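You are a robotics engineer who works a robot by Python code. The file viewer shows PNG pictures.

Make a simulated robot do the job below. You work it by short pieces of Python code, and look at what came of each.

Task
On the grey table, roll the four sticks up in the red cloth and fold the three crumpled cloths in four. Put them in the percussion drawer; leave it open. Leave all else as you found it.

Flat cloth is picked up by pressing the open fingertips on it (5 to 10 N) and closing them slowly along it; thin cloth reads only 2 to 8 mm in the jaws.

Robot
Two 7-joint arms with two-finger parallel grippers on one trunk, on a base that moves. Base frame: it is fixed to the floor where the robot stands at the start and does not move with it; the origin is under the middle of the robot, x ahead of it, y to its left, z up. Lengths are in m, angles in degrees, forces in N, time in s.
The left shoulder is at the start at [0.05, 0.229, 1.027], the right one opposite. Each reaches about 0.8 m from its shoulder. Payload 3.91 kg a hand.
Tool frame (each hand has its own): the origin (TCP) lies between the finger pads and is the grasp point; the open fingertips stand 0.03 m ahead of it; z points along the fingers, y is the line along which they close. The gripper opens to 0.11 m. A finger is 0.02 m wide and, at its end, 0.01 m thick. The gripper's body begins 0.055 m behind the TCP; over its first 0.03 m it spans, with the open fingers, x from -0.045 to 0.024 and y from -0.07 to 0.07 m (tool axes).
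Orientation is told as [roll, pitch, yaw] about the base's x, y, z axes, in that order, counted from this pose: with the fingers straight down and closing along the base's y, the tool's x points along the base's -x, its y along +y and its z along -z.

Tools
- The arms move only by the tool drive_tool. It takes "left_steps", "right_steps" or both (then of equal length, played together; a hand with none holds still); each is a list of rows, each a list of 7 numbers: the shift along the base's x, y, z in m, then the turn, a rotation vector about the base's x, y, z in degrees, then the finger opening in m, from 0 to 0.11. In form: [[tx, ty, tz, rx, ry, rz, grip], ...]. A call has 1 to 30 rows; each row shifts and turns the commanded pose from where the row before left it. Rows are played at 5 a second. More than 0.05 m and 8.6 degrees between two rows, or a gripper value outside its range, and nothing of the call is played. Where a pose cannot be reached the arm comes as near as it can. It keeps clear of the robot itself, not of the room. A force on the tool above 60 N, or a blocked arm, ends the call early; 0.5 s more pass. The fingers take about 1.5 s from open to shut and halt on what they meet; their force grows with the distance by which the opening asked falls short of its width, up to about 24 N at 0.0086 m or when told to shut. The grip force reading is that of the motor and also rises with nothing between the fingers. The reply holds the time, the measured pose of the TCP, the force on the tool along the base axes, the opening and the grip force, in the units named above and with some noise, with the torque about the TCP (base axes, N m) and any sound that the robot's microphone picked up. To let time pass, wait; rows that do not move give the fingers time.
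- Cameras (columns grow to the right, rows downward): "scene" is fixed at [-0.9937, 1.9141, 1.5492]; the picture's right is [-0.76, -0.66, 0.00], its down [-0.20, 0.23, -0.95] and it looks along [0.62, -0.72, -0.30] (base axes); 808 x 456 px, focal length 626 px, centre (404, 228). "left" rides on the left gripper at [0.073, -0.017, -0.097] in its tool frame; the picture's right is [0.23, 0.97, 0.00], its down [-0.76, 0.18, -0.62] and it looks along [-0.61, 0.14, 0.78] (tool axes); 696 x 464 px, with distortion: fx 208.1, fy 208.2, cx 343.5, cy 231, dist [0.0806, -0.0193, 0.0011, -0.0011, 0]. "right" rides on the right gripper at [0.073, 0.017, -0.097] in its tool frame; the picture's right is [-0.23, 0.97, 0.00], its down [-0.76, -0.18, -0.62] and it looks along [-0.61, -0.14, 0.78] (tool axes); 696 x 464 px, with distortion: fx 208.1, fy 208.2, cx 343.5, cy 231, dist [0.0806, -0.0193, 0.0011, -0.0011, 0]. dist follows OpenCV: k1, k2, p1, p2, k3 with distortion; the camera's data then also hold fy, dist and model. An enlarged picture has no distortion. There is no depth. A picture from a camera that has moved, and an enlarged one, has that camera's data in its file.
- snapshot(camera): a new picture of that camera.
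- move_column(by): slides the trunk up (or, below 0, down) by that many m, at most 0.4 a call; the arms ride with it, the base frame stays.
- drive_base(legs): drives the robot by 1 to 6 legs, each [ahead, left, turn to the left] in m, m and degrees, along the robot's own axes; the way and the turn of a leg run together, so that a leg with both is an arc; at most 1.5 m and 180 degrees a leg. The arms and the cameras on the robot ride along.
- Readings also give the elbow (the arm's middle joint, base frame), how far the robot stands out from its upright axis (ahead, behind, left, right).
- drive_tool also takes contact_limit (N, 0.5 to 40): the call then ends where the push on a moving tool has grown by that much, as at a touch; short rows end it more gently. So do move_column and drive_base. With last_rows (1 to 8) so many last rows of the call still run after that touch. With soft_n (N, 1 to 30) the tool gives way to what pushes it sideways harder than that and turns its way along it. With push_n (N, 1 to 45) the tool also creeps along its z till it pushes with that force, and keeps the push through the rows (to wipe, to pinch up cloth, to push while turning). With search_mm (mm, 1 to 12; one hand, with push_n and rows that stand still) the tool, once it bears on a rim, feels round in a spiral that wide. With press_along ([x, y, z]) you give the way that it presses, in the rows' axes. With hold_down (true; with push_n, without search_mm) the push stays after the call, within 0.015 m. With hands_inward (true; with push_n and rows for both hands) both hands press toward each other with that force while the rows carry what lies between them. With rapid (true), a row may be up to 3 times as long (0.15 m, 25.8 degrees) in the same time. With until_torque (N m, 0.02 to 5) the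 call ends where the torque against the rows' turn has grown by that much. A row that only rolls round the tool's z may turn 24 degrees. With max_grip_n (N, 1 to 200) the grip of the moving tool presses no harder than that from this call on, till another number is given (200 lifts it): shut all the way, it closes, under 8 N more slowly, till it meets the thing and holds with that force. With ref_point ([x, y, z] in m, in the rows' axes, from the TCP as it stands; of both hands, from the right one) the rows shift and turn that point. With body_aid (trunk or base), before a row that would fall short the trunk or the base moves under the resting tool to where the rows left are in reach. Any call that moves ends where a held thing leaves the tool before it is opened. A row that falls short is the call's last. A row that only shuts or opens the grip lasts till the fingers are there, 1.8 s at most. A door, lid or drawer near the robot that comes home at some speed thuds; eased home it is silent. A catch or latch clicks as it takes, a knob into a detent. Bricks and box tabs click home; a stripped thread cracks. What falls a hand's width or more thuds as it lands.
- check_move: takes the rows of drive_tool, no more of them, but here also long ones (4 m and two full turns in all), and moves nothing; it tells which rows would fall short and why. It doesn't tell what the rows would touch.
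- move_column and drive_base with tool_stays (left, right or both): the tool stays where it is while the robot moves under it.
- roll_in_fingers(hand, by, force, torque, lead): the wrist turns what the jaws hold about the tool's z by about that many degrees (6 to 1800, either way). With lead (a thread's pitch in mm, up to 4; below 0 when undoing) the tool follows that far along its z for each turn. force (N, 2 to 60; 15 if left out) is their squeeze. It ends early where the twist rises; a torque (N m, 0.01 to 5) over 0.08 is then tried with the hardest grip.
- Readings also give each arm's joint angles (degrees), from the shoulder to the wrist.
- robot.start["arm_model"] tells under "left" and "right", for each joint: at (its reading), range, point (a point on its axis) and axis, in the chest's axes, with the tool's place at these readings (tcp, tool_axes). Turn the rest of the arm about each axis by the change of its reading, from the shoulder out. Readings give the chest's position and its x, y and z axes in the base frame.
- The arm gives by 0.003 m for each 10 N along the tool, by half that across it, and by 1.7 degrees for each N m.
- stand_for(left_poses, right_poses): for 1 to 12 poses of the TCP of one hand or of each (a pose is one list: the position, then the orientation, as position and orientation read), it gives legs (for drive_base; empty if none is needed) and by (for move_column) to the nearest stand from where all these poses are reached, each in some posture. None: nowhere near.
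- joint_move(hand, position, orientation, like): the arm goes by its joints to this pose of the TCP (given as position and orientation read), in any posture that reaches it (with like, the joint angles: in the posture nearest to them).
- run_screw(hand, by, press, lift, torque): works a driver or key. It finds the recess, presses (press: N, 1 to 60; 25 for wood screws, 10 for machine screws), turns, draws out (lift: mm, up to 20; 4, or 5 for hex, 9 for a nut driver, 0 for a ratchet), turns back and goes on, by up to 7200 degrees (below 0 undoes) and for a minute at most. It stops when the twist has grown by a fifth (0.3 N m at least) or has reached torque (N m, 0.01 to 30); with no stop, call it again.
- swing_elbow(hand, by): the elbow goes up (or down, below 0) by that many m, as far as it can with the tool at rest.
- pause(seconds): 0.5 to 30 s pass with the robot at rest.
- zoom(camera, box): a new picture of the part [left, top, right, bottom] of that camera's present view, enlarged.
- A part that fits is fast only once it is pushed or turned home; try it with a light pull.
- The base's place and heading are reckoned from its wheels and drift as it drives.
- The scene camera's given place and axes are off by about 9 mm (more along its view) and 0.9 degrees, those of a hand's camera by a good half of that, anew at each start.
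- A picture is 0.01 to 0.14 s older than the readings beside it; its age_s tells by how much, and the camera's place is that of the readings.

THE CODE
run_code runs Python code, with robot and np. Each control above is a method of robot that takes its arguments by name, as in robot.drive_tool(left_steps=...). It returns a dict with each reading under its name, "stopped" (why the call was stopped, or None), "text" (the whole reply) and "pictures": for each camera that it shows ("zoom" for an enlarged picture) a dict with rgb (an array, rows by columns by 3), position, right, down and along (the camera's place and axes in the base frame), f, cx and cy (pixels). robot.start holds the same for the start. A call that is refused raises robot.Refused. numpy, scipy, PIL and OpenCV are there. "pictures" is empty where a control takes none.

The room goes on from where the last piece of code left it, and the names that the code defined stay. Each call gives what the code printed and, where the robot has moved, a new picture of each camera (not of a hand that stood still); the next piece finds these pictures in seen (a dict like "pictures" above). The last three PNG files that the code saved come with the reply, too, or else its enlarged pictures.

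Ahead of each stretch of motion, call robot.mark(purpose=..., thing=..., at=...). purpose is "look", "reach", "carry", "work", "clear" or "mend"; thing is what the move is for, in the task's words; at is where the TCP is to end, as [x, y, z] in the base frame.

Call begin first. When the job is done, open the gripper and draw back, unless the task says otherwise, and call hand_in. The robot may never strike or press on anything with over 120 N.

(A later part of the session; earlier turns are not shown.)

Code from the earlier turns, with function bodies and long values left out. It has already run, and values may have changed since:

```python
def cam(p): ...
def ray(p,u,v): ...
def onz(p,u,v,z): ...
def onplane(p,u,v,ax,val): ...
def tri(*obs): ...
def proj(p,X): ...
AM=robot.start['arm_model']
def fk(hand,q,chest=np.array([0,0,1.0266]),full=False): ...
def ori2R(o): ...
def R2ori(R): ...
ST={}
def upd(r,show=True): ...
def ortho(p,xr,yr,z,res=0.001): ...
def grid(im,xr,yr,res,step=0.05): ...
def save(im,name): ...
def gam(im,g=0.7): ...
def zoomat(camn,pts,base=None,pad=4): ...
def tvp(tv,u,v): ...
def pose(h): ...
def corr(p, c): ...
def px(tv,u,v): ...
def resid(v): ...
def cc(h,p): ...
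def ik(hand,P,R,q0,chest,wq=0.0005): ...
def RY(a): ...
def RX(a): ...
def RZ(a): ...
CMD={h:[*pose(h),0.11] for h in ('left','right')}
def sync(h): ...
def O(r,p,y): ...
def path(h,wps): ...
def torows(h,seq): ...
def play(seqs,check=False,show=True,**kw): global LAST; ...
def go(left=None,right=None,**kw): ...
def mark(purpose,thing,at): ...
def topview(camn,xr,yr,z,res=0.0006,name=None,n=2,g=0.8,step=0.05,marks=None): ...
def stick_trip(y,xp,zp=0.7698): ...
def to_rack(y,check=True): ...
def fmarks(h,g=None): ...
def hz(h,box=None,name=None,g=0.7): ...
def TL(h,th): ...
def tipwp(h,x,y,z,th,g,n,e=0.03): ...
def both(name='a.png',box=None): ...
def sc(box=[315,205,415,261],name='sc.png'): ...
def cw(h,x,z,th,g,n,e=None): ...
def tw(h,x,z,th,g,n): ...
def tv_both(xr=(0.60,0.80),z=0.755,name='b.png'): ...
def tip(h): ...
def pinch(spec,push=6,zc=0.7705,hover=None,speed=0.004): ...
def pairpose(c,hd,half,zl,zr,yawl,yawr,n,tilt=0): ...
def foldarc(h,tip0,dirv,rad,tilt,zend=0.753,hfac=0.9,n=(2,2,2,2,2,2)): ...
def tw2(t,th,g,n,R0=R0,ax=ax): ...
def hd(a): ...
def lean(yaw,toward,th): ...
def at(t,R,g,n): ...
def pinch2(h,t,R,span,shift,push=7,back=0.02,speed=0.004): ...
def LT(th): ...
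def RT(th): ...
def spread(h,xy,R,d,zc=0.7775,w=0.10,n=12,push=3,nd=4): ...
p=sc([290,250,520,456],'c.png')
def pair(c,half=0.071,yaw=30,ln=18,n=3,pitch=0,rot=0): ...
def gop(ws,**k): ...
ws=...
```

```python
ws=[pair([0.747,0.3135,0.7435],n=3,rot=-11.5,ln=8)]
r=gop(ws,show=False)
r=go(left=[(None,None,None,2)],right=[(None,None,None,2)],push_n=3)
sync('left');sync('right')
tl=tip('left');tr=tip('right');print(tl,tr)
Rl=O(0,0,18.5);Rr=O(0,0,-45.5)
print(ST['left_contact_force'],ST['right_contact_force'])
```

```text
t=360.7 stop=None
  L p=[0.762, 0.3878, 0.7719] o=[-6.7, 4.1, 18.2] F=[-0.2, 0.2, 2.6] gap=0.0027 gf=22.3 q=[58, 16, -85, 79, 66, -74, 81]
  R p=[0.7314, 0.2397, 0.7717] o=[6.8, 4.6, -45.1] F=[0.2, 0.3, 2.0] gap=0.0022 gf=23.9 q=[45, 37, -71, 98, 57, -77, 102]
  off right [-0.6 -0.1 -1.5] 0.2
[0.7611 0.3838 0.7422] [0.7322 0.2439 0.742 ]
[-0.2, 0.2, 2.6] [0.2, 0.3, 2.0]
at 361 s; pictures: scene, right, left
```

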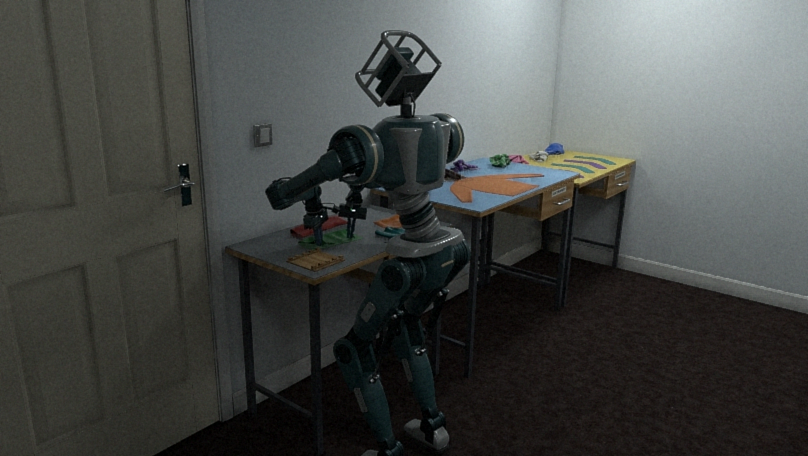

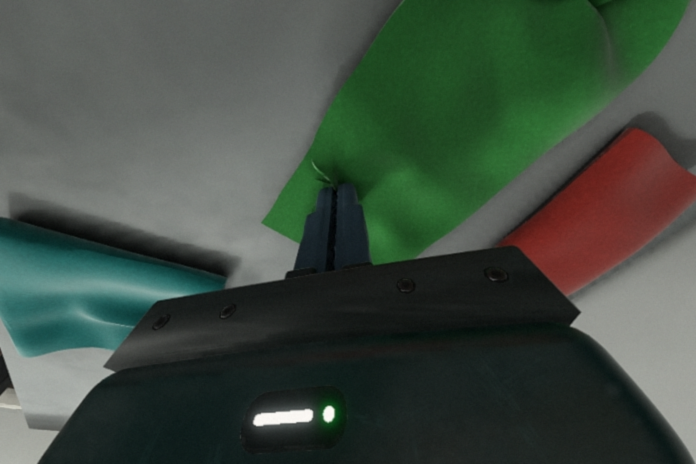

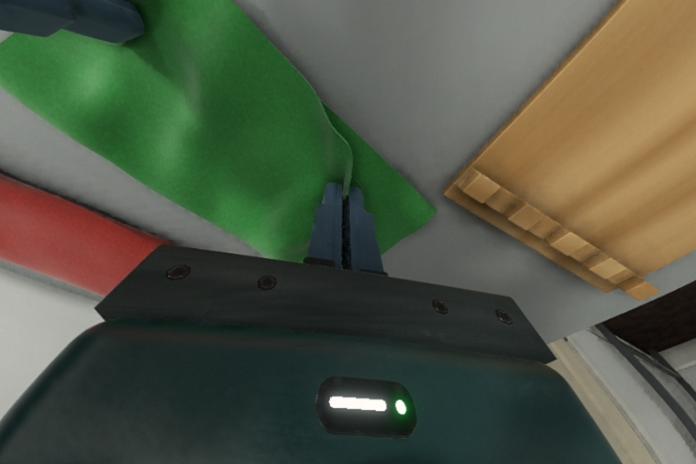

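```python
r=go(left=[at(tl+0.023*hd(108.5),Rl,0.05,9)],right=[at(tr+0.023*hd(-135.5),Rr,0.05,9)],push_n=3)
sync('left');sync('right')
_=sc([290,185,400,265],'c.png')
tvl=topview('left',(0.62,0.90),(0.14,0.48),0.738,res=0.0005,name='a.png',marks=fmarks('left')+fmarks('right'))
tvr=topview('right',(0.62,0.90),(0.14,0.48),0.738,res=0.0005,name='b.png',marks=fmarks('left')+fmarks('right'))
```

```text
t=363.0 stop=None
  L p=[0.7539, 0.4056, 0.7719] o=[-0.3, 0.3, 18.3] F=[0.6, -1.7, 2.0] gap=0.0498 gf=0.0 q=[60, 16, -88, 82, 62, -79, 85]
  R p=[0.7157, 0.2281, 0.7706] o=[-0.1, -0.1, -45.6] F=[1.0, 1.5, 1.9] gap=0.0499 gf=0.0 q=[46, 36, -74, 100, 54, -85, 106]
at 363 s; pictures: scene, right, left, c.png, a.png, b.png
```

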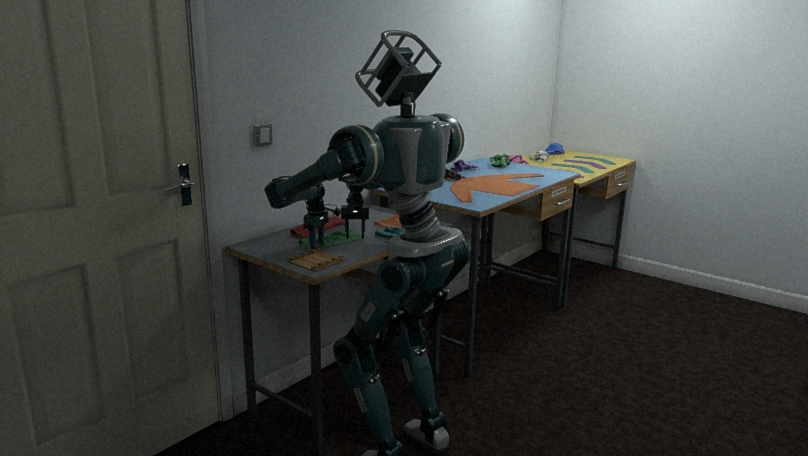

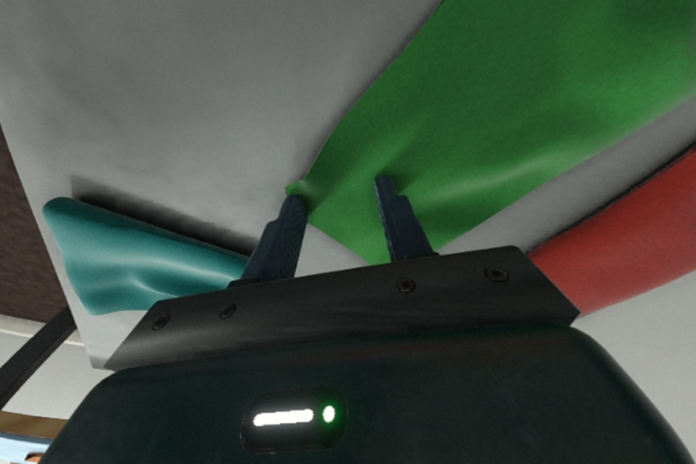

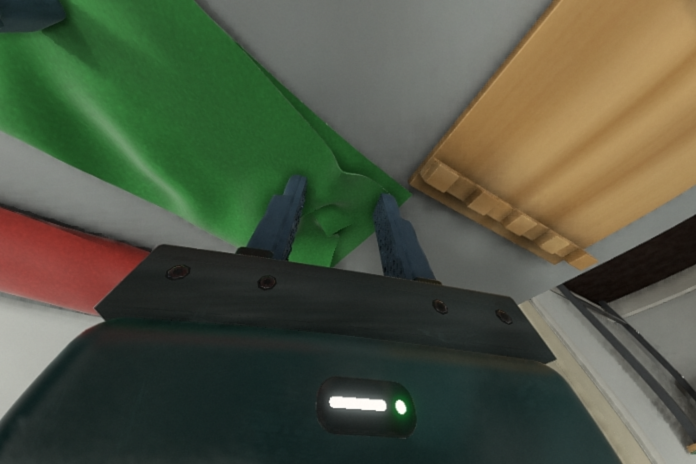

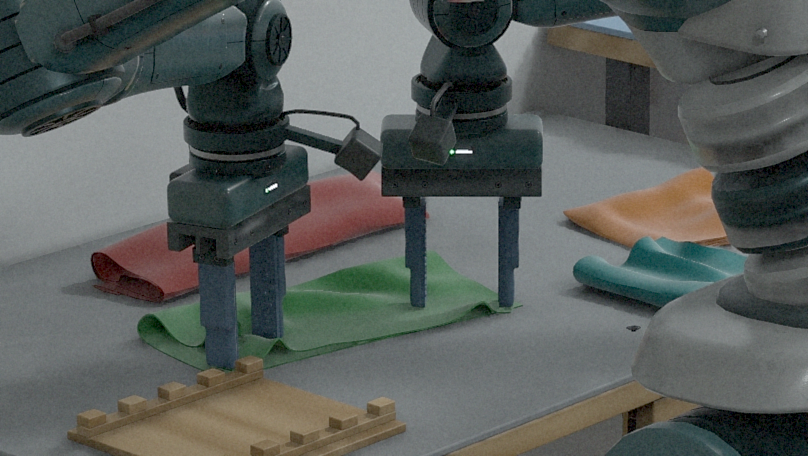

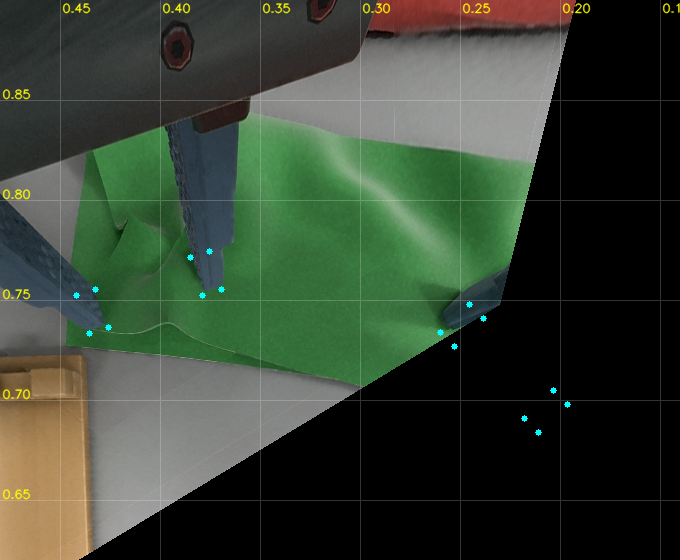

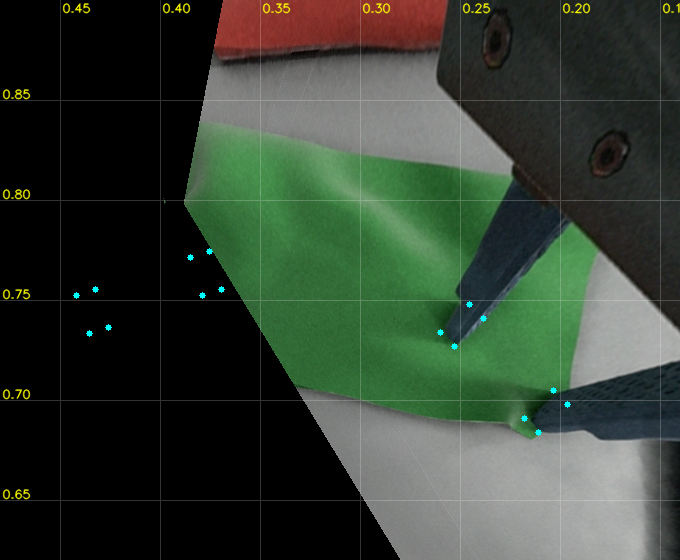

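```python
p_old=p
p2=sc([240,250,470,456],'c.png')
print(ST['trunk travel left (down, up)'],ST['chest position'],ST['robot x, y, heading'],ST['stands out'])
```

```text
[-0.398, 0.105] [0.313, 0.3713, 1.1778] [0.3157, 0.3682, 0.2] [0.49, 0.3, 0.36, 0.46]
at 363 s; pictures: c.png
```

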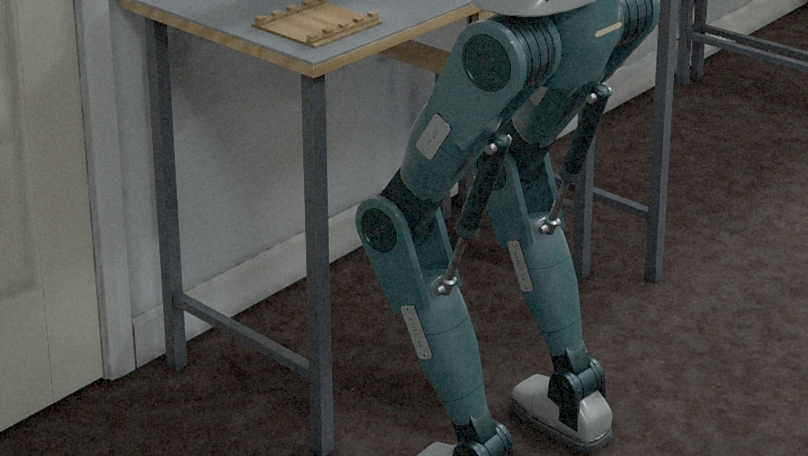

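```python
d=np.array([0.3157-0.3131,0.3682-0.0994,0])
po=dict(p_old);po['position']=np.array(p_old['position'])+d
for nm,a,b in [('knee hub',(381,173),(379,230)),('hip hub',(490,14),(486,61)),('plate thigh',(436,84),(433,136)),('plate shin',(415,266),(416,332)),('knee front',(358,165),(355,220))]:
    print(nm,tri((po,*a),(p2,*b)))
print('leg foot',onz(p2,322,454,0.0),'table corner',onz(p2,314,66,0.735),'leg top', onplane(p2,314,80,1,0.61))
```

```text
knee hub (array([0.4484, 0.5523, 0.4459]), [0.001, 0.001])
hip hub (array([0.2435, 0.5296, 0.7868]), [0.0004, 0.0004])
plate thigh (array([0.3434, 0.5368, 0.6391]), [0.0011, 0.0011])
plate shin (array([0.3645, 0.5547, 0.2969]), [0.0017, 0.0017])
knee front (array([0.4977, 0.5582, 0.4472]), [0.0005, 0.0005])
leg foot [0.5429 0.6033 0.    ] table corner [0.5038 0.6297 0.735 ] leg top [0.5278 0.61   0.6989]
at 363 s; pictures: none, as the robot has not moved
```

```python
print(np.array(AM['right']['range']))
ch=np.array([0.313,0.433,1.178])
q0=np.array(ST['right_joint angles'],float)
for yaw in (-90,90):
    q=q0.copy();print('yaw',yaw)
    for yy in np.linspace(-45,yaw,6):
        q,e,er=ik('right',np.array([0.55,0.04,0.90]),O(0,0,yy),q,ch)
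    print(' wait',np.round(q),round(e,4))
    qq,e,er=ik('right',np.array([0.912,0.24,0.772]),O(0,0,yaw),q,ch);print(' roll',np.round(qq),round(e,4))
    for th in (20,40,55):
        q,e,er=ik('right',np.array([0.47,0.04,0.8-th*0.003]),lean(yaw,180,th),q,ch)
    for x,th in ((0.505,55),(0.45,55),(0.40,55),(0.35,55),(0.30,55),(0.25,55),(0.2,55)):
        q,e,er=ik('right',np.array([x,0.04,0.626]),lean(yaw,180,th),q,ch);P,T,pts=fk('right',q,ch,True);print(' ',x,th,np.round(q),round(e,4),round(er,1),'elbow',np.round(pts[3],2))
```

```text
[[ -66.  170.]
 [ -23.  147.]
 [-147.  147.]
 [   2.  144.]
 [-164.  164.]
 [-115.  115.]
 [-172.  172.]]
yaw -90
 wait [ 53. 105. -80. 136.  77. -66. 125.] 0.0
 roll [ 66.  15. -83.  37.  75. -72. 113.] 0.0
  0.505 55 [  76.   92. -146.  113.   -1.  -15.  171.] 0.0966 36.0 elbow [ 0.36 -0.11  1.16]
  0.45 55 [  73.   99. -146.  116.   -6.  -13.  171.] 0.1065 36.8 elbow [ 0.32 -0.1   1.17]
  0.4 55 [  69.  105. -146.  118.  -10.  -11.  171.] 0.1166 38.0 elbow [ 0.29 -0.1   1.19]
  0.35 55 [  66.  110. -146.  118.  -14.   -7.  171.] 0.1289 39.5 elbow [ 0.27 -0.09  1.2 ]
  0.3 55 [  64.  116. -146.  118.  -17.   -3.  171.] 0.1448 40.9 elbow [ 0.24 -0.08  1.22]
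  0.25 55 [-28.  48. -95.  62.  94.  88.  76.] 0.0 0.0 elbow [ 0.26 -0.01  0.98]
  0.2 55 [-33.  41. -96.  50.  94.  93.  81.] 0.0 0.0 elbow [0.23 0.01 0.97]
yaw 90
 wait [ 46. 105. -74. 136.  77. -64. -54.] 0.0
 roll [ 66.  14. -80.  37.  73. -73. -67.] 0.0
  0.505 55 [  12.   62. -109.   86.  -69.  -66.   65.] 0.0 0.0 elbow [ 0.39 -0.06  1.02]
  0.45 55 [   6.   60. -111.   85.  -72.  -73.   67.] 0.0 0.0 elbow [ 0.37 -0.06  1.01]
  0.4 55 [   0.   58. -113.   82.  -73.  -80.   68.] 0.0 0.0 elbow [ 0.36 -0.05  1.  ]
  0.35 55 [  -6.   55. -114.   77.  -74.  -86.   71.] 0.0 0.0 elbow [ 0.34 -0.04  0.99]
  0.3 55 [ -12.   51. -114.   71.  -75.  -91.   74.] 0.0 0.0 elbow [ 0.31 -0.03  0.98]
  0.25 55 [ -18.   46. -115.   62.  -74.  -95.   77.] 0.0 0.0 elbow [ 0.28 -0.01  0.96]
  0.2 55 [ -26.   40. -114.   50.  -73.  -99.   83.] 0.0 0.0 elbow [0.25 0.02 0.96]
at 363 s; pictures: none, as the robot has not moved
```

```python
mark('reach','green cloth',[0.7734,0.409,0.773])
R0=O(0,0,-8)
r=go(left=[(CMD['left'][0]+[0,0,0.025],None,None,2),([0.7734,0.411,0.803],R0,0.056,5),(None,None,None,3)],
     right=[(CMD['right'][0]+[0,0,0.03],None,None,2),([0.66,0.14,0.87],O(0,0,-15),None,4),([0.60,0.03,0.90],O(0,0,15),0.04,4)])
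_=sc([290,205,390,265],'c.png')
tvl=topview('left',(0.66,0.88),(0.16,0.48),0.74,res=0.0004,name='a.png',marks=fmarks('left'))
z=hz('left',None,'b.png')
```

```text
t=365.4 stop=None
  L p=[0.7729, 0.4118, 0.8014] o=[0.3, -0.1, -7.7] F=[0.3, 0.0, -0.1] gap=0.0562 gf=0.0 q=[64, 17, -88, 81, 66, -81, 58]
  R p=[0.5998, 0.0296, 0.9004] o=[-0.1, 0.0, 15.2] F=[0.4, 0.4, -0.5] gap=0.0400 gf=0.0 q=[47, 89, -67, 134, 75, -76, 31]
  off left [-0.5  0.8 -1.6] 0.4
at 365 s; pictures: scene, right, left, c.png, a.png, b.png
```

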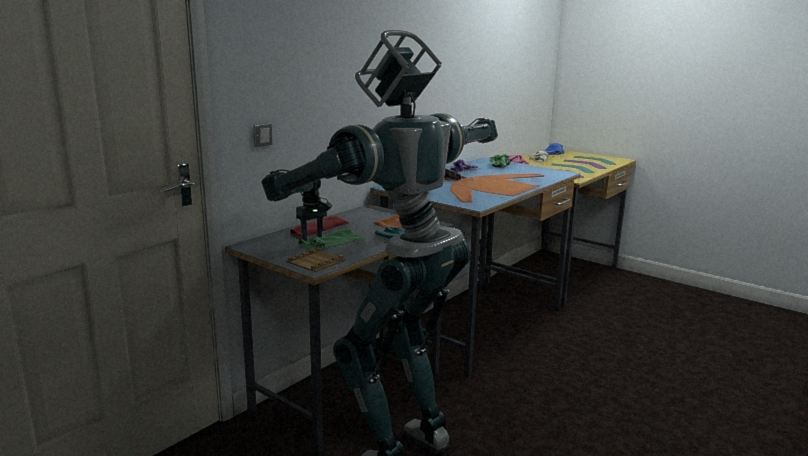

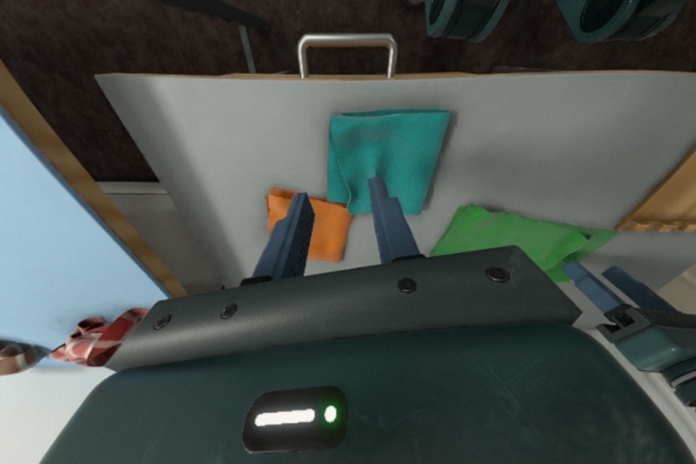

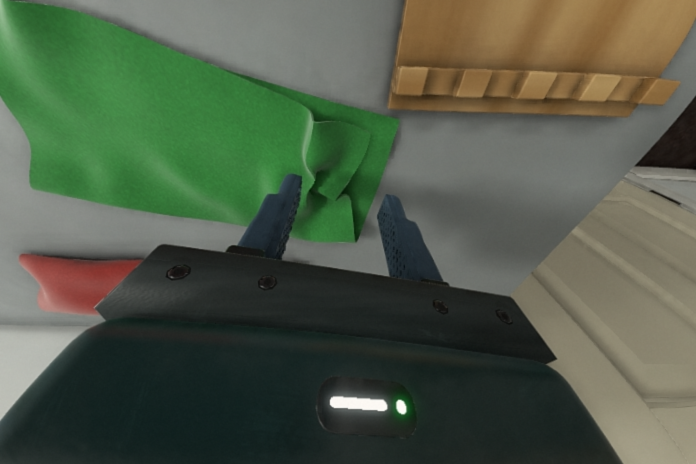

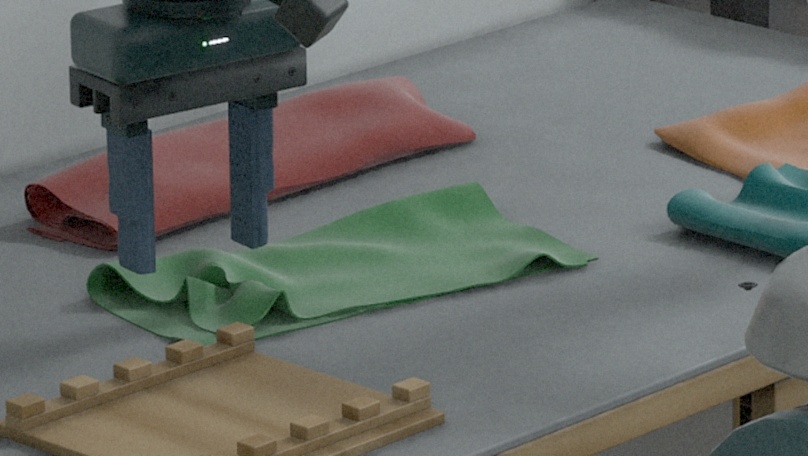

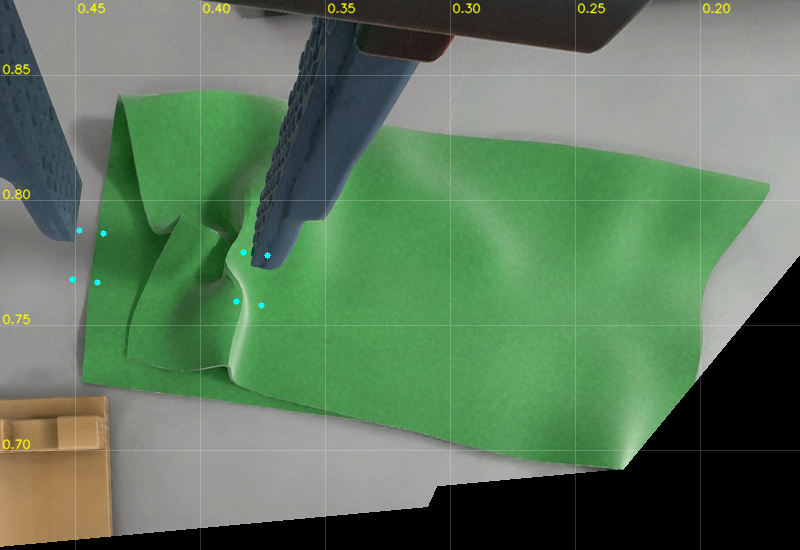

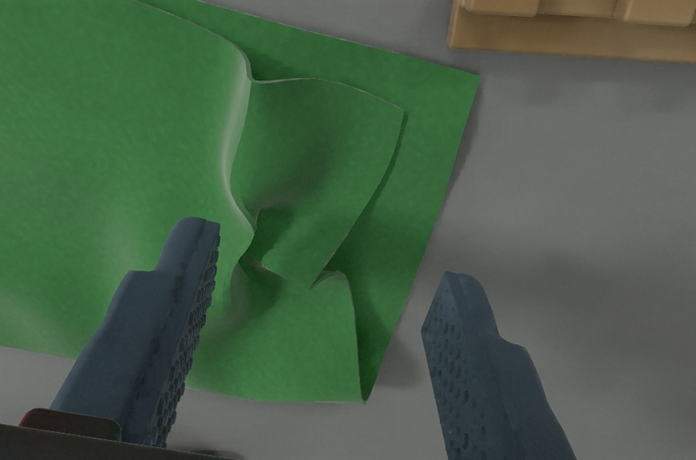

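```python
def spread(h,xy,R,d,zc=0.773,w=0.10,n=12,push=3,nd=4,via=None,dz=0.0017):
    d=np.r_[d[:2],0]
    go(**{h:(via or [])+[([xy[0],xy[1],zc],R,0.003,nd)]},show=False)
    for k in range(4):
        go(**{h:[(None,None,None,2)]},push_n=push,show=False);sync(h)
        print('press',ST[h+'_position'],ST[h+'_contact_force'])
        if ST[h+'_contact_force'][2]>0.55*push: break
    r=go(**{h:[(CMD[h][0]+d*(w-0.003)/2+[0,0,dz*w/0.1],None,w,n)]},push_n=push)
    sync(h);return r
mark('work','green cloth',[0.772,0.40,0.773])
Rs=lean(-5,-95,0.7)
r=spread('left',[0.768,0.361],Rs,hd(85),zc=0.7725,w=0.07,n=10,push=4,nd=3,via=[([0.768,0.362,0.795],Rs,0.003,6)],dz=0.0006)
z=hz('left',None,'b.png')
_=sc([290,205,390,265],'c.png')
```

```text
press [0.7679, 0.3612, 0.7706] [-0.9, 0.9, 6.5]
t=370.5 stop=None
  L p=[0.7711, 0.3936, 0.771] o=[0.6, -0.2, -4.9] F=[-0.1, -1.3, 3.4] gap=0.0693 gf=0.0 q=[62, 12, -90, 75, 64, -78, 60]
  R p=[0.5999, 0.0298, 0.9003] o=[-0.1, 0.1, 15.0] F=[0.1, 0.4, -0.3] gap=0.0400 gf=0.0 q=[47, 89, -67, 134, 75, -76, 32]
at 371 s; pictures: scene, left, b.png, c.png
```

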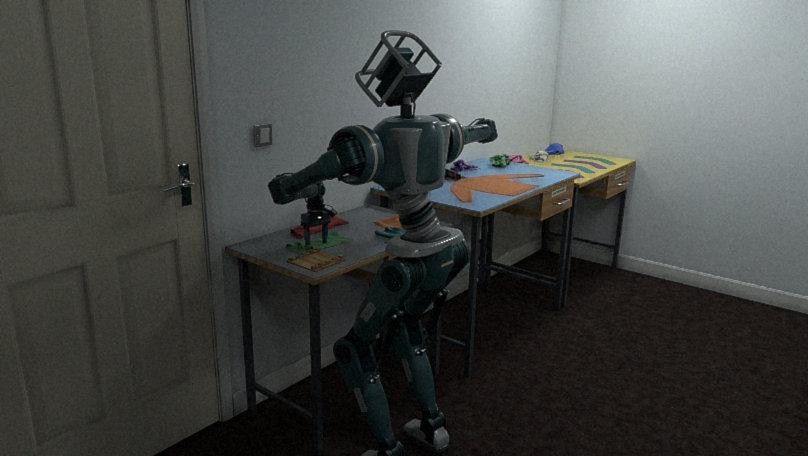

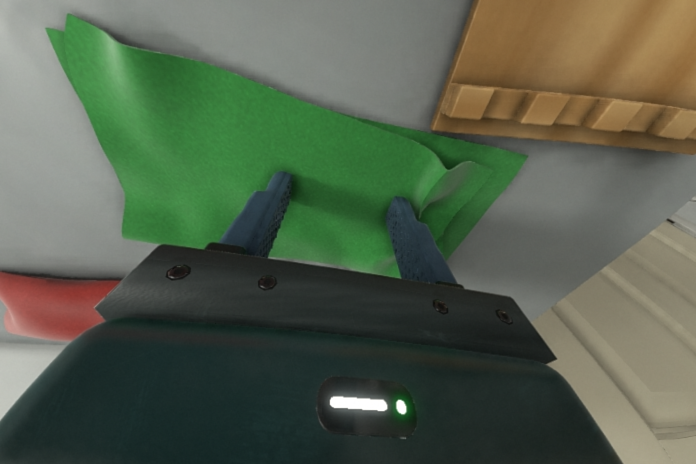

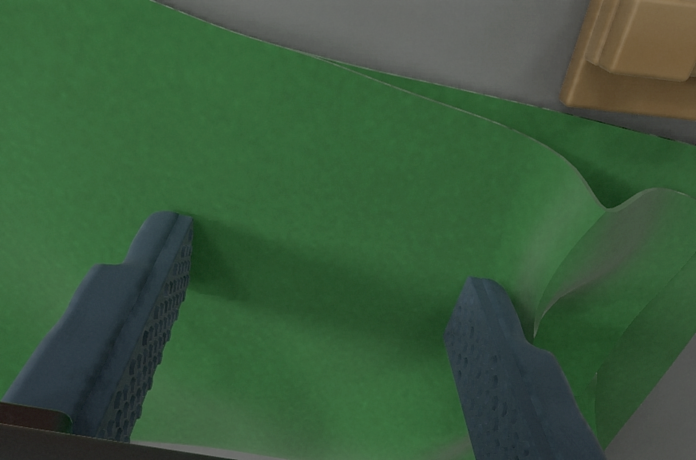

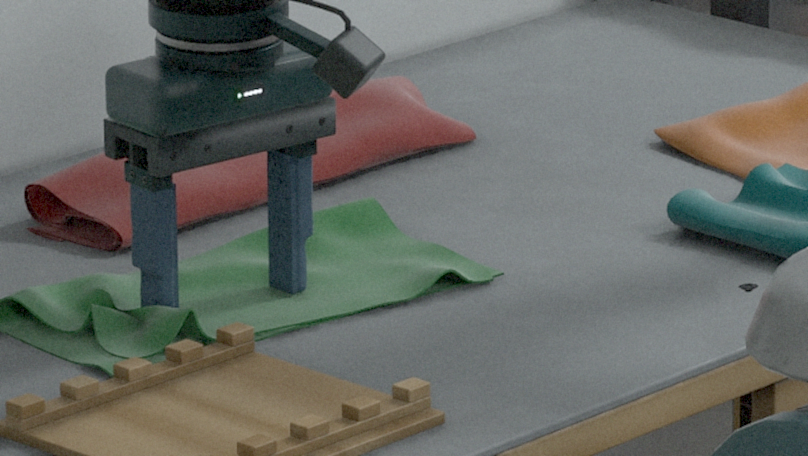

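```python
tvl=topview('left',(0.66,0.88),(0.20,0.54),0.74,res=0.0004,name='a.png',marks=fmarks('left'))
```

```text
at 371 s; pictures: a.png
```

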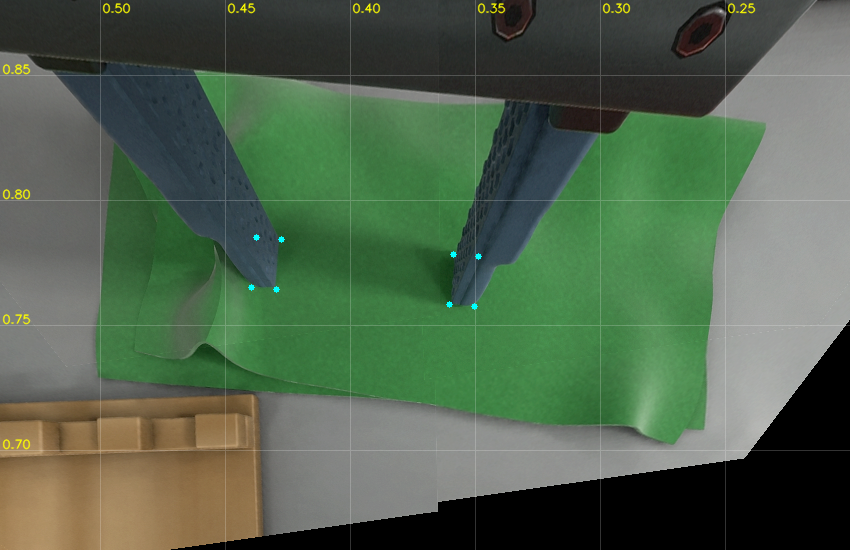

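```python
R0=O(0,0,-4.5);eu=hd(85.5)
mark('reach','green cloth',[0.7805,0.461,0.772])
r=go(left=[(CMD['left'][0]+[0,0.003,0.028],None,None,2),([0.7805,0.455,0.802],R0,0.062,3),([0.7805,0.4605,0.792],R0,0.062,2)])
tvl=topview('left',(0.70,0.88),(0.38,0.54),0.74,res=0.0003,name='a.png',marks=fmarks('left'))
z=hz('left',None,'b.png')
```

```text
t=372.3 stop=None
  L p=[0.7803, 0.4614, 0.7898] o=[0.4, 0.3, -4.3] F=[0.2, 0.1, -0.3] gap=0.0619 gf=0.1 q=[63, 24, -87, 83, 66, -80, 56]
  R p=[0.6001, 0.0297, 0.9002] o=[-0.1, 0.1, 15.0] F=[0.1, 0.4, -0.4] gap=0.0400 gf=0.1 q=[47, 89, -67, 134, 75, -76, 32]
  off left [-0.2  0.9 -2.2] 0.5
at 372 s; pictures: scene, left, a.png, b.png
```

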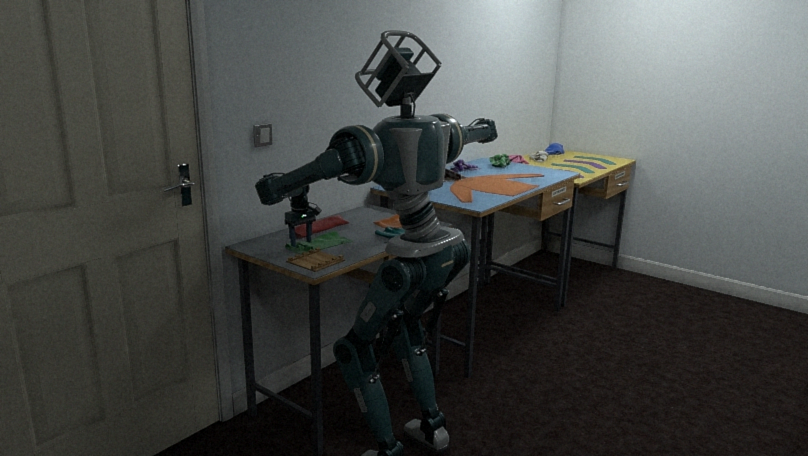

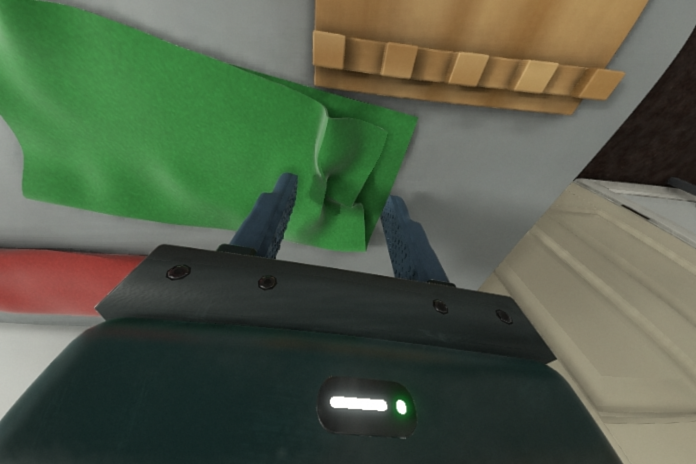

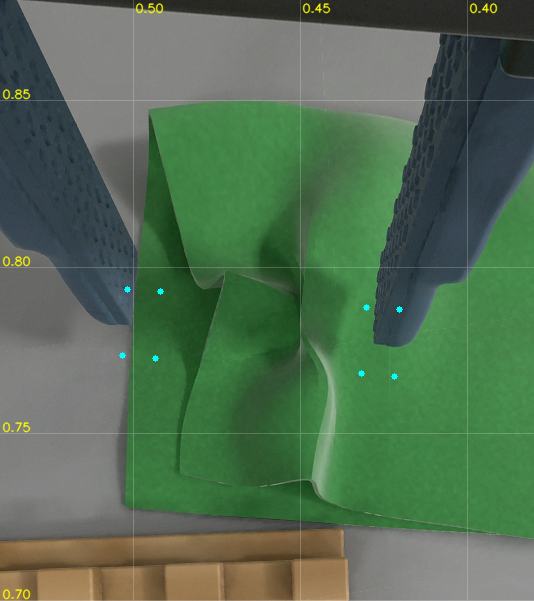

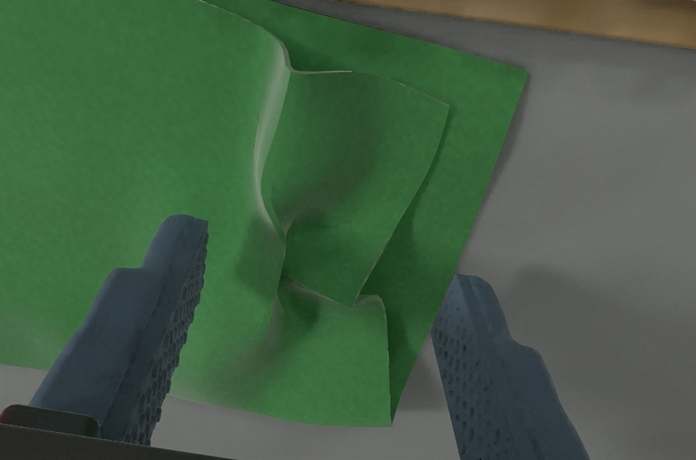

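```python
Rp=lean(-4.5,85.5,1.3)
r=pinch({'left':([0.7805,0.4618],Rp,0.062,-0.027*eu[:2])},push=7,zc=0.7725)
z=hz('left',None,'b.png')
_=sc([270,205,370,265],'c.png')
```

```text
press {'left': (0.7711, 6.3)}
t=378.2 stop=None
  L p=[0.7787, 0.4354, 0.7706] o=[-0.8, -0.2, -4.5] F=[0.9, 0.2, 5.9] gap=0.0036 gf=24.5 q=[61, 19, -88, 79, 65, -77, 57]
  R p=[0.5998, 0.0298, 0.9003] o=[-0.1, 0.1, 15.0] F=[0.1, 0.4, -0.3] gap=0.0400 gf=0.0 q=[47, 89, -67, 134, 75, -76, 32]
at 378 s; pictures: scene, left, b.png, c.png
```

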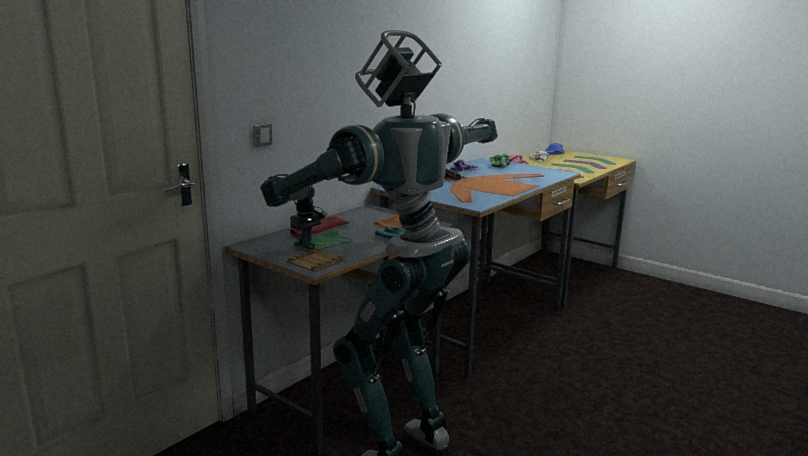

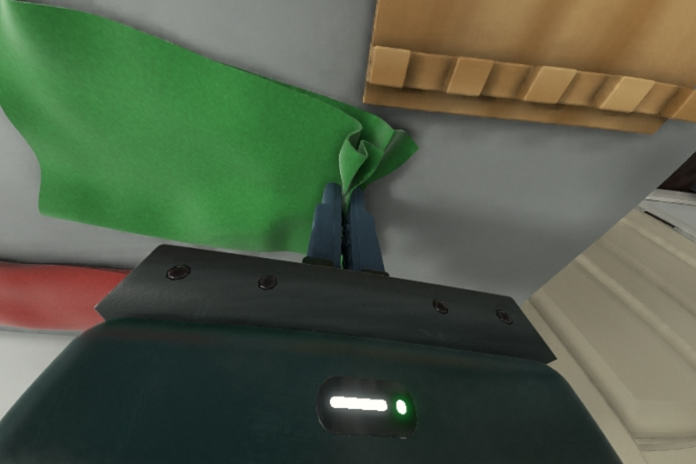

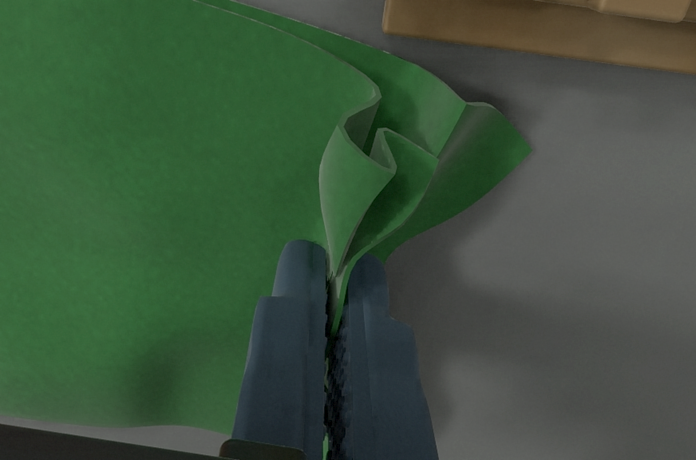

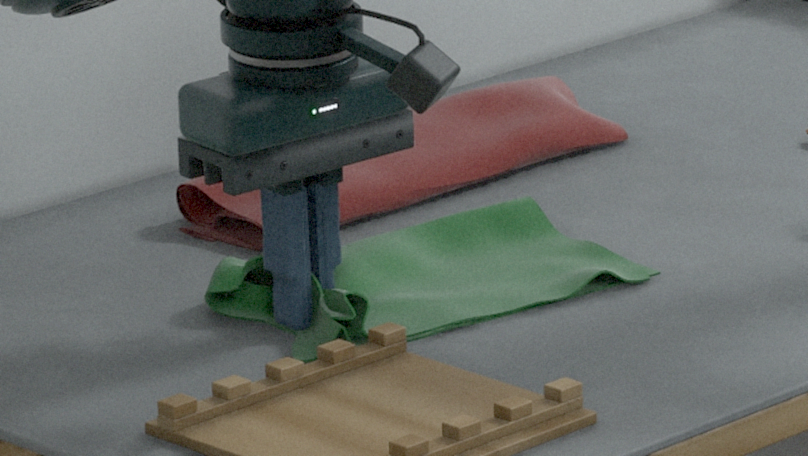

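```python
t0=tip('left')+[0,0,.002];print(t0)
W=foldarc('left',t0,-eu[:2],0.055,22,zend=0.757,hfac=1.1)
mark('work','green cloth',W[-1][0])
r=go(left=W)
tv=topview('left',(0.66,0.90),(0.18,0.48),0.742,res=0.0005,name='a.png',marks=fmarks('left'))
_=sc([280,205,380,265],'c.png')
```

```text
[0.7788 0.435  0.7406]
t=381.1 stop=None
  L p=[0.7686, 0.3152, 0.7836] o=[20.9, 0.3, -4.5] F=[0.3, -0.5, 0.3] gap=0.0035 gf=23.9 q=[64, -16, -95, 46, 60, -93, 61]
  R p=[0.6001, 0.0299, 0.9003] o=[-0.1, 0.1, 15.0] F=[0.0, 0.4, -0.2] gap=0.0400 gf=0.1 q=[47, 89, -67, 134, 75, -76, 32]
  off left [-0.6  0.7 -1.4] 0.6
at 381 s; pictures: scene, left, a.png, c.png
```

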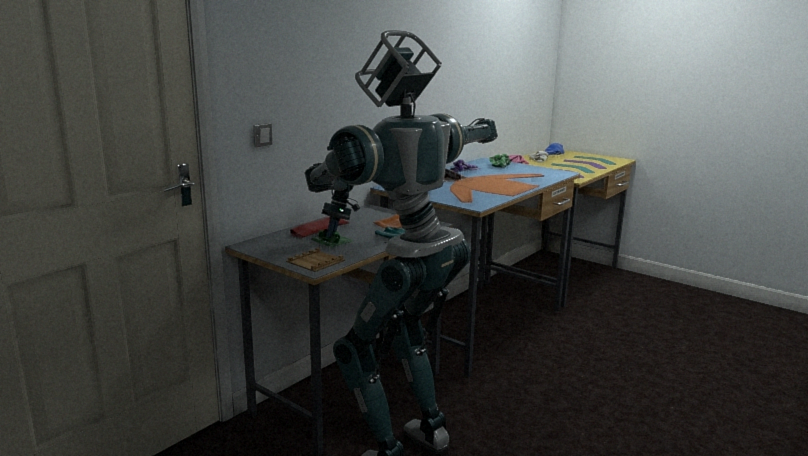

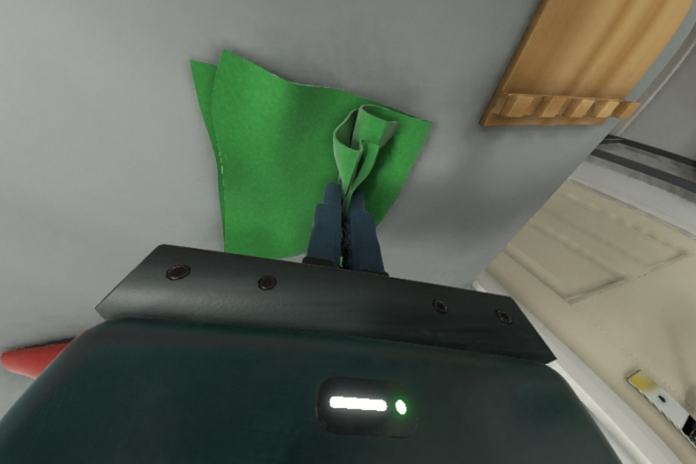

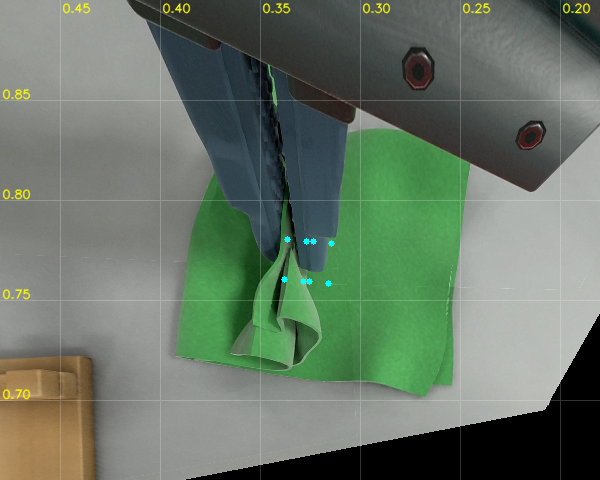

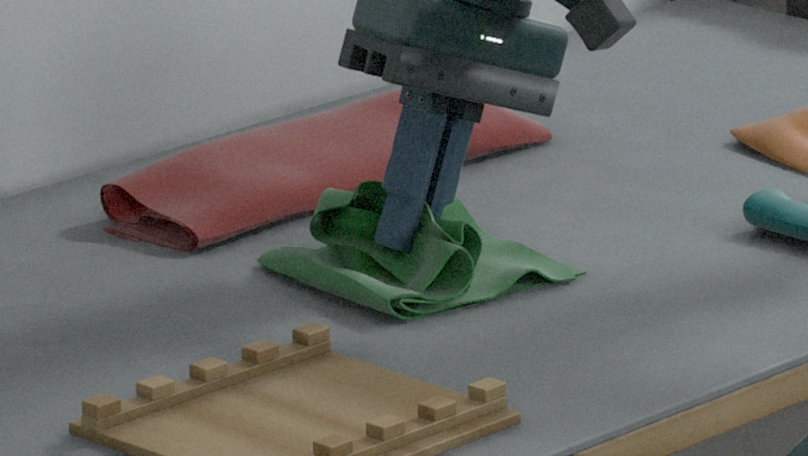

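```python
P=CMD['left'][0].copy();zax=CMD['left'][1][:,2]
P2=P-eu*0.019+[0,0,0.002]
mark('work','green cloth',P2)
r=go(left=[(P2,None,None,3)],show=False)
mark('clear','green cloth',[0.776,0.365,0.825])
Rs=lean(-5,85,3)
r=go(left=[(None,None,0.024,2),(P2-zax*0.04,None,0.024,2),([0.776,0.365,0.828],Rs,0.003,4)])
tv=topview('left',(0.66,0.90),(0.18,0.48),0.742,res=0.0005,name='a.png',marks=fmarks('left'))
z=hz('left',[150,40,550,308],'b.png')
_=sc([280,205,380,265],'c.png')
```

```text
t=384.7 stop=None
  L p=[0.7747, 0.3653, 0.8267] o=[-3.4, 0.2, -4.8] F=[0.3, 0.0, -0.3] gap=0.0026 gf=0.2 q=[65, 11, -85, 78, 68, -82, 62]
  R p=[0.6001, 0.0298, 0.9003] o=[-0.1, 0.1, 15.0] F=[0.0, 0.4, -0.3] gap=0.0400 gf=0.2 q=[47, 89, -67, 134, 75, -76, 32]
  off left [-1.3  0.3 -1.3] 0.5
at 385 s; pictures: scene, left, a.png, b.png, c.png
```

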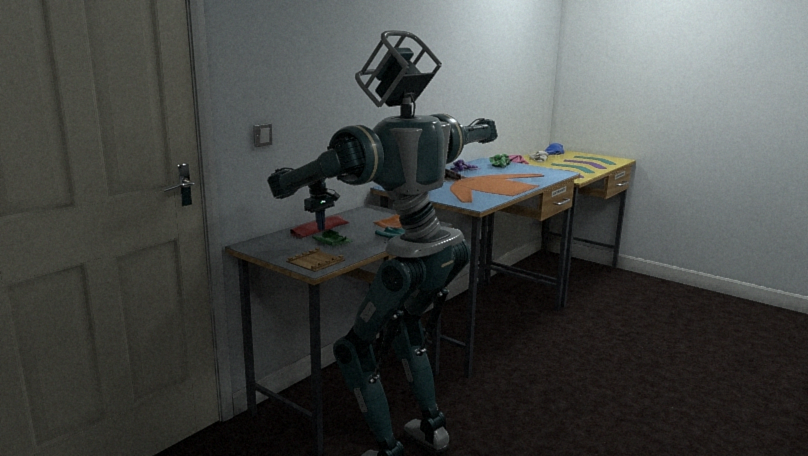

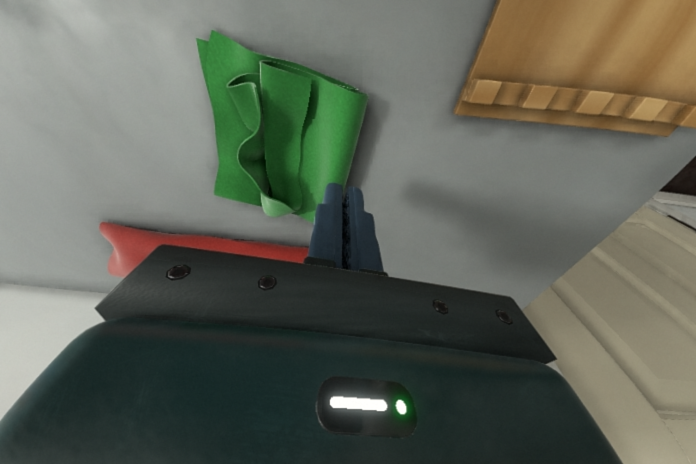

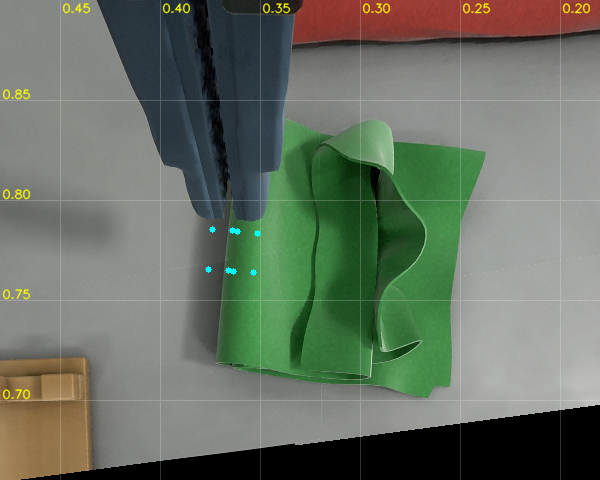

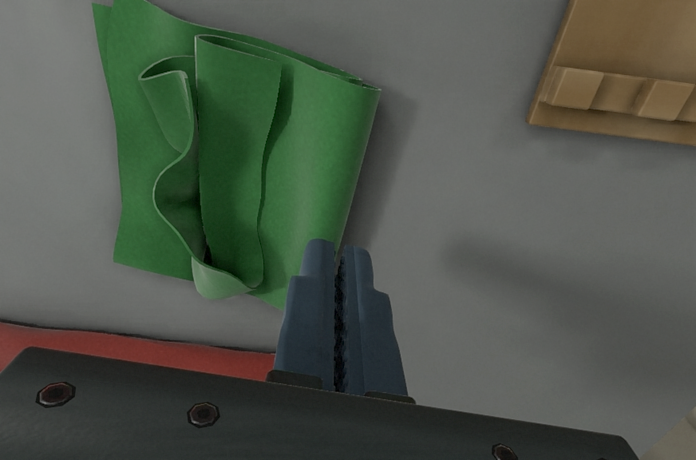

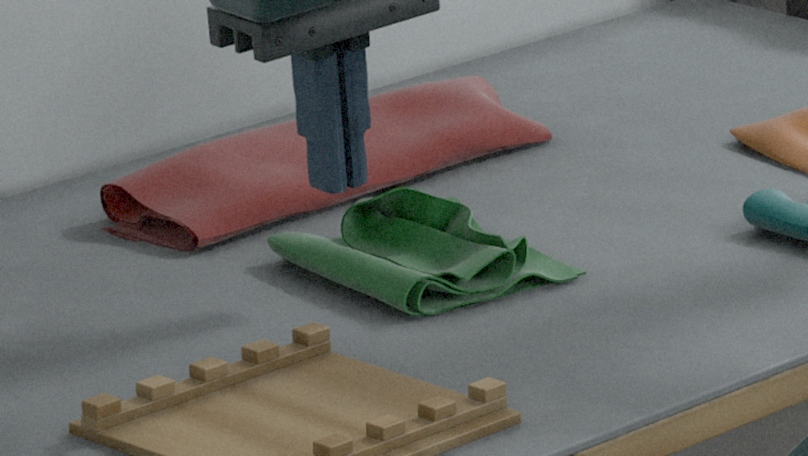

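```python
mark('work','green cloth',[0.769,0.307,0.776])
r=spread('left',[0.773,0.357],Rs,-eu,zc=0.7745,w=0.106,n=13,push=4,nd=4,dz=0.0026)
z=hz('left',[150,40,550,308],'b.png')
_=sc([280,205,380,265],'c.png')
```

```text
press [0.7721, 0.3572, 0.7715] [-0.4, 0.3, 3.7]
t=389.9 stop=None
  L p=[0.7684, 0.3084, 0.7719] o=[-2.6, 0.3, -4.8] F=[-0.2, 4.0, 5.5] gap=0.1066 gf=1.8 q=[60, -1, -87, 62, 63, -78, 60]
  R p=[0.5998, 0.0301, 0.9005] o=[-0.2, 0.1, 15.1] F=[-0.1, 0.4, -0.1] gap=0.0400 gf=0.1 q=[47, 89, -67, 134, 75, -76, 32]
  off left [ 0.3  2.5 -2.4] 0.7
at 390 s; pictures: scene, left, b.png, c.png
```

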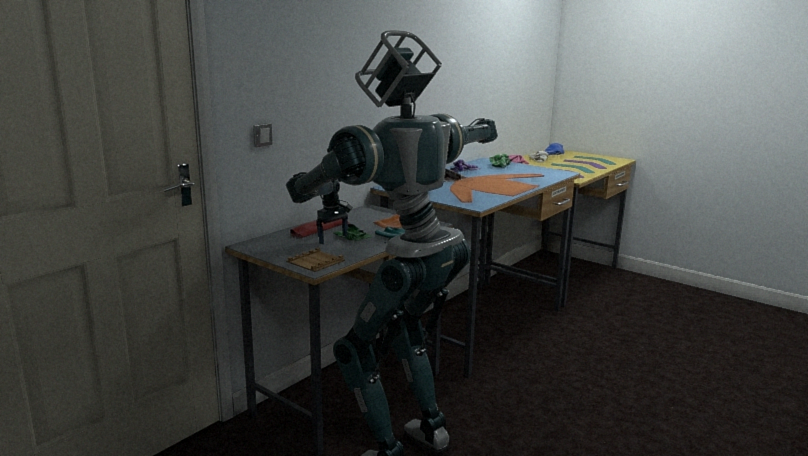

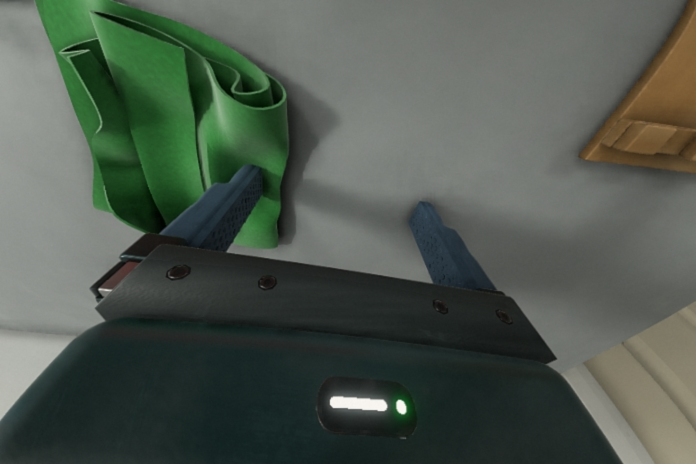

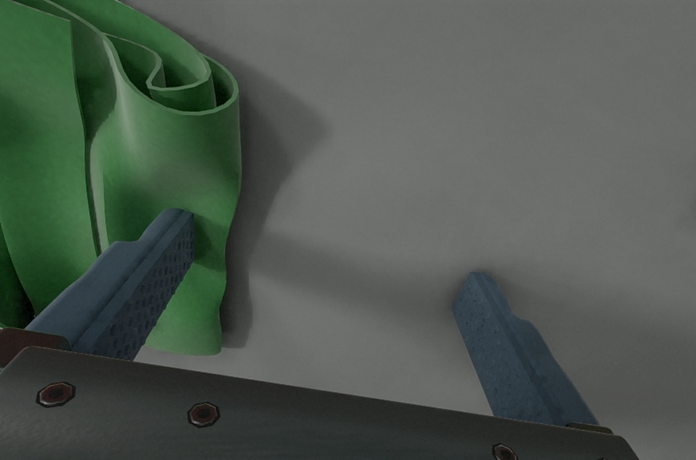

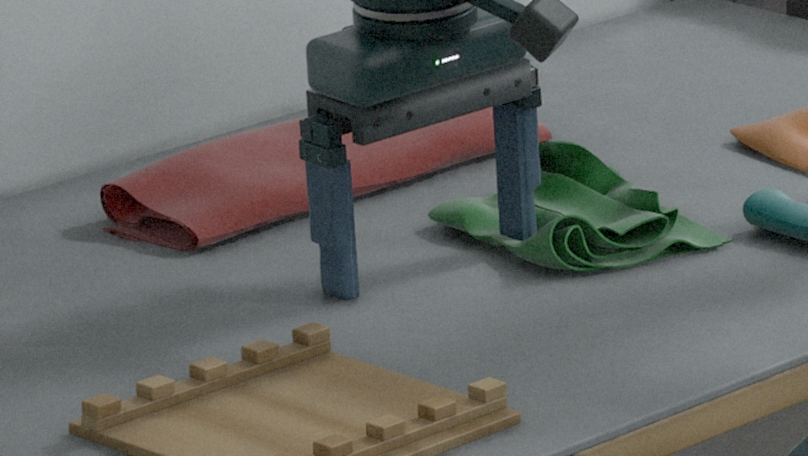

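```python
mark('mend','green cloth',[0.765,0.265,0.815])
Rs=lean(-5,85,8)
r=go(left=[(CMD['left'][0]+[0,0,0.035],None,None,2),([0.765,0.272,0.82],Rs,0.003,7)])
tv=topview('left',(0.66,0.90),(0.08,0.38),0.745,res=0.0004,name='a.png',marks=fmarks('left'))
z=hz('left',[150,40,550,308],'b.png')
_=sc([310,205,410,265],'c.png')
```

```text
t=392.6 stop=None
  L p=[0.7647, 0.2699, 0.8184] o=[-8.2, -0.1, -5.3] F=[0.5, -0.1, -0.2] gap=0.0027 gf=0.1 q=[62, -3, -82, 66, 65, -79, 62]
  R p=[0.6001, 0.0298, 0.9002] o=[-0.1, 0.1, 15.0] F=[-0.2, 0.3, -0.2] gap=0.0400 gf=0.0 q=[47, 89, -67, 134, 75, -76, 32]
  off left [-0.3 -2.1 -1.6] 0.4
at 393 s; pictures: scene, left, a.png, b.png, c.png
```

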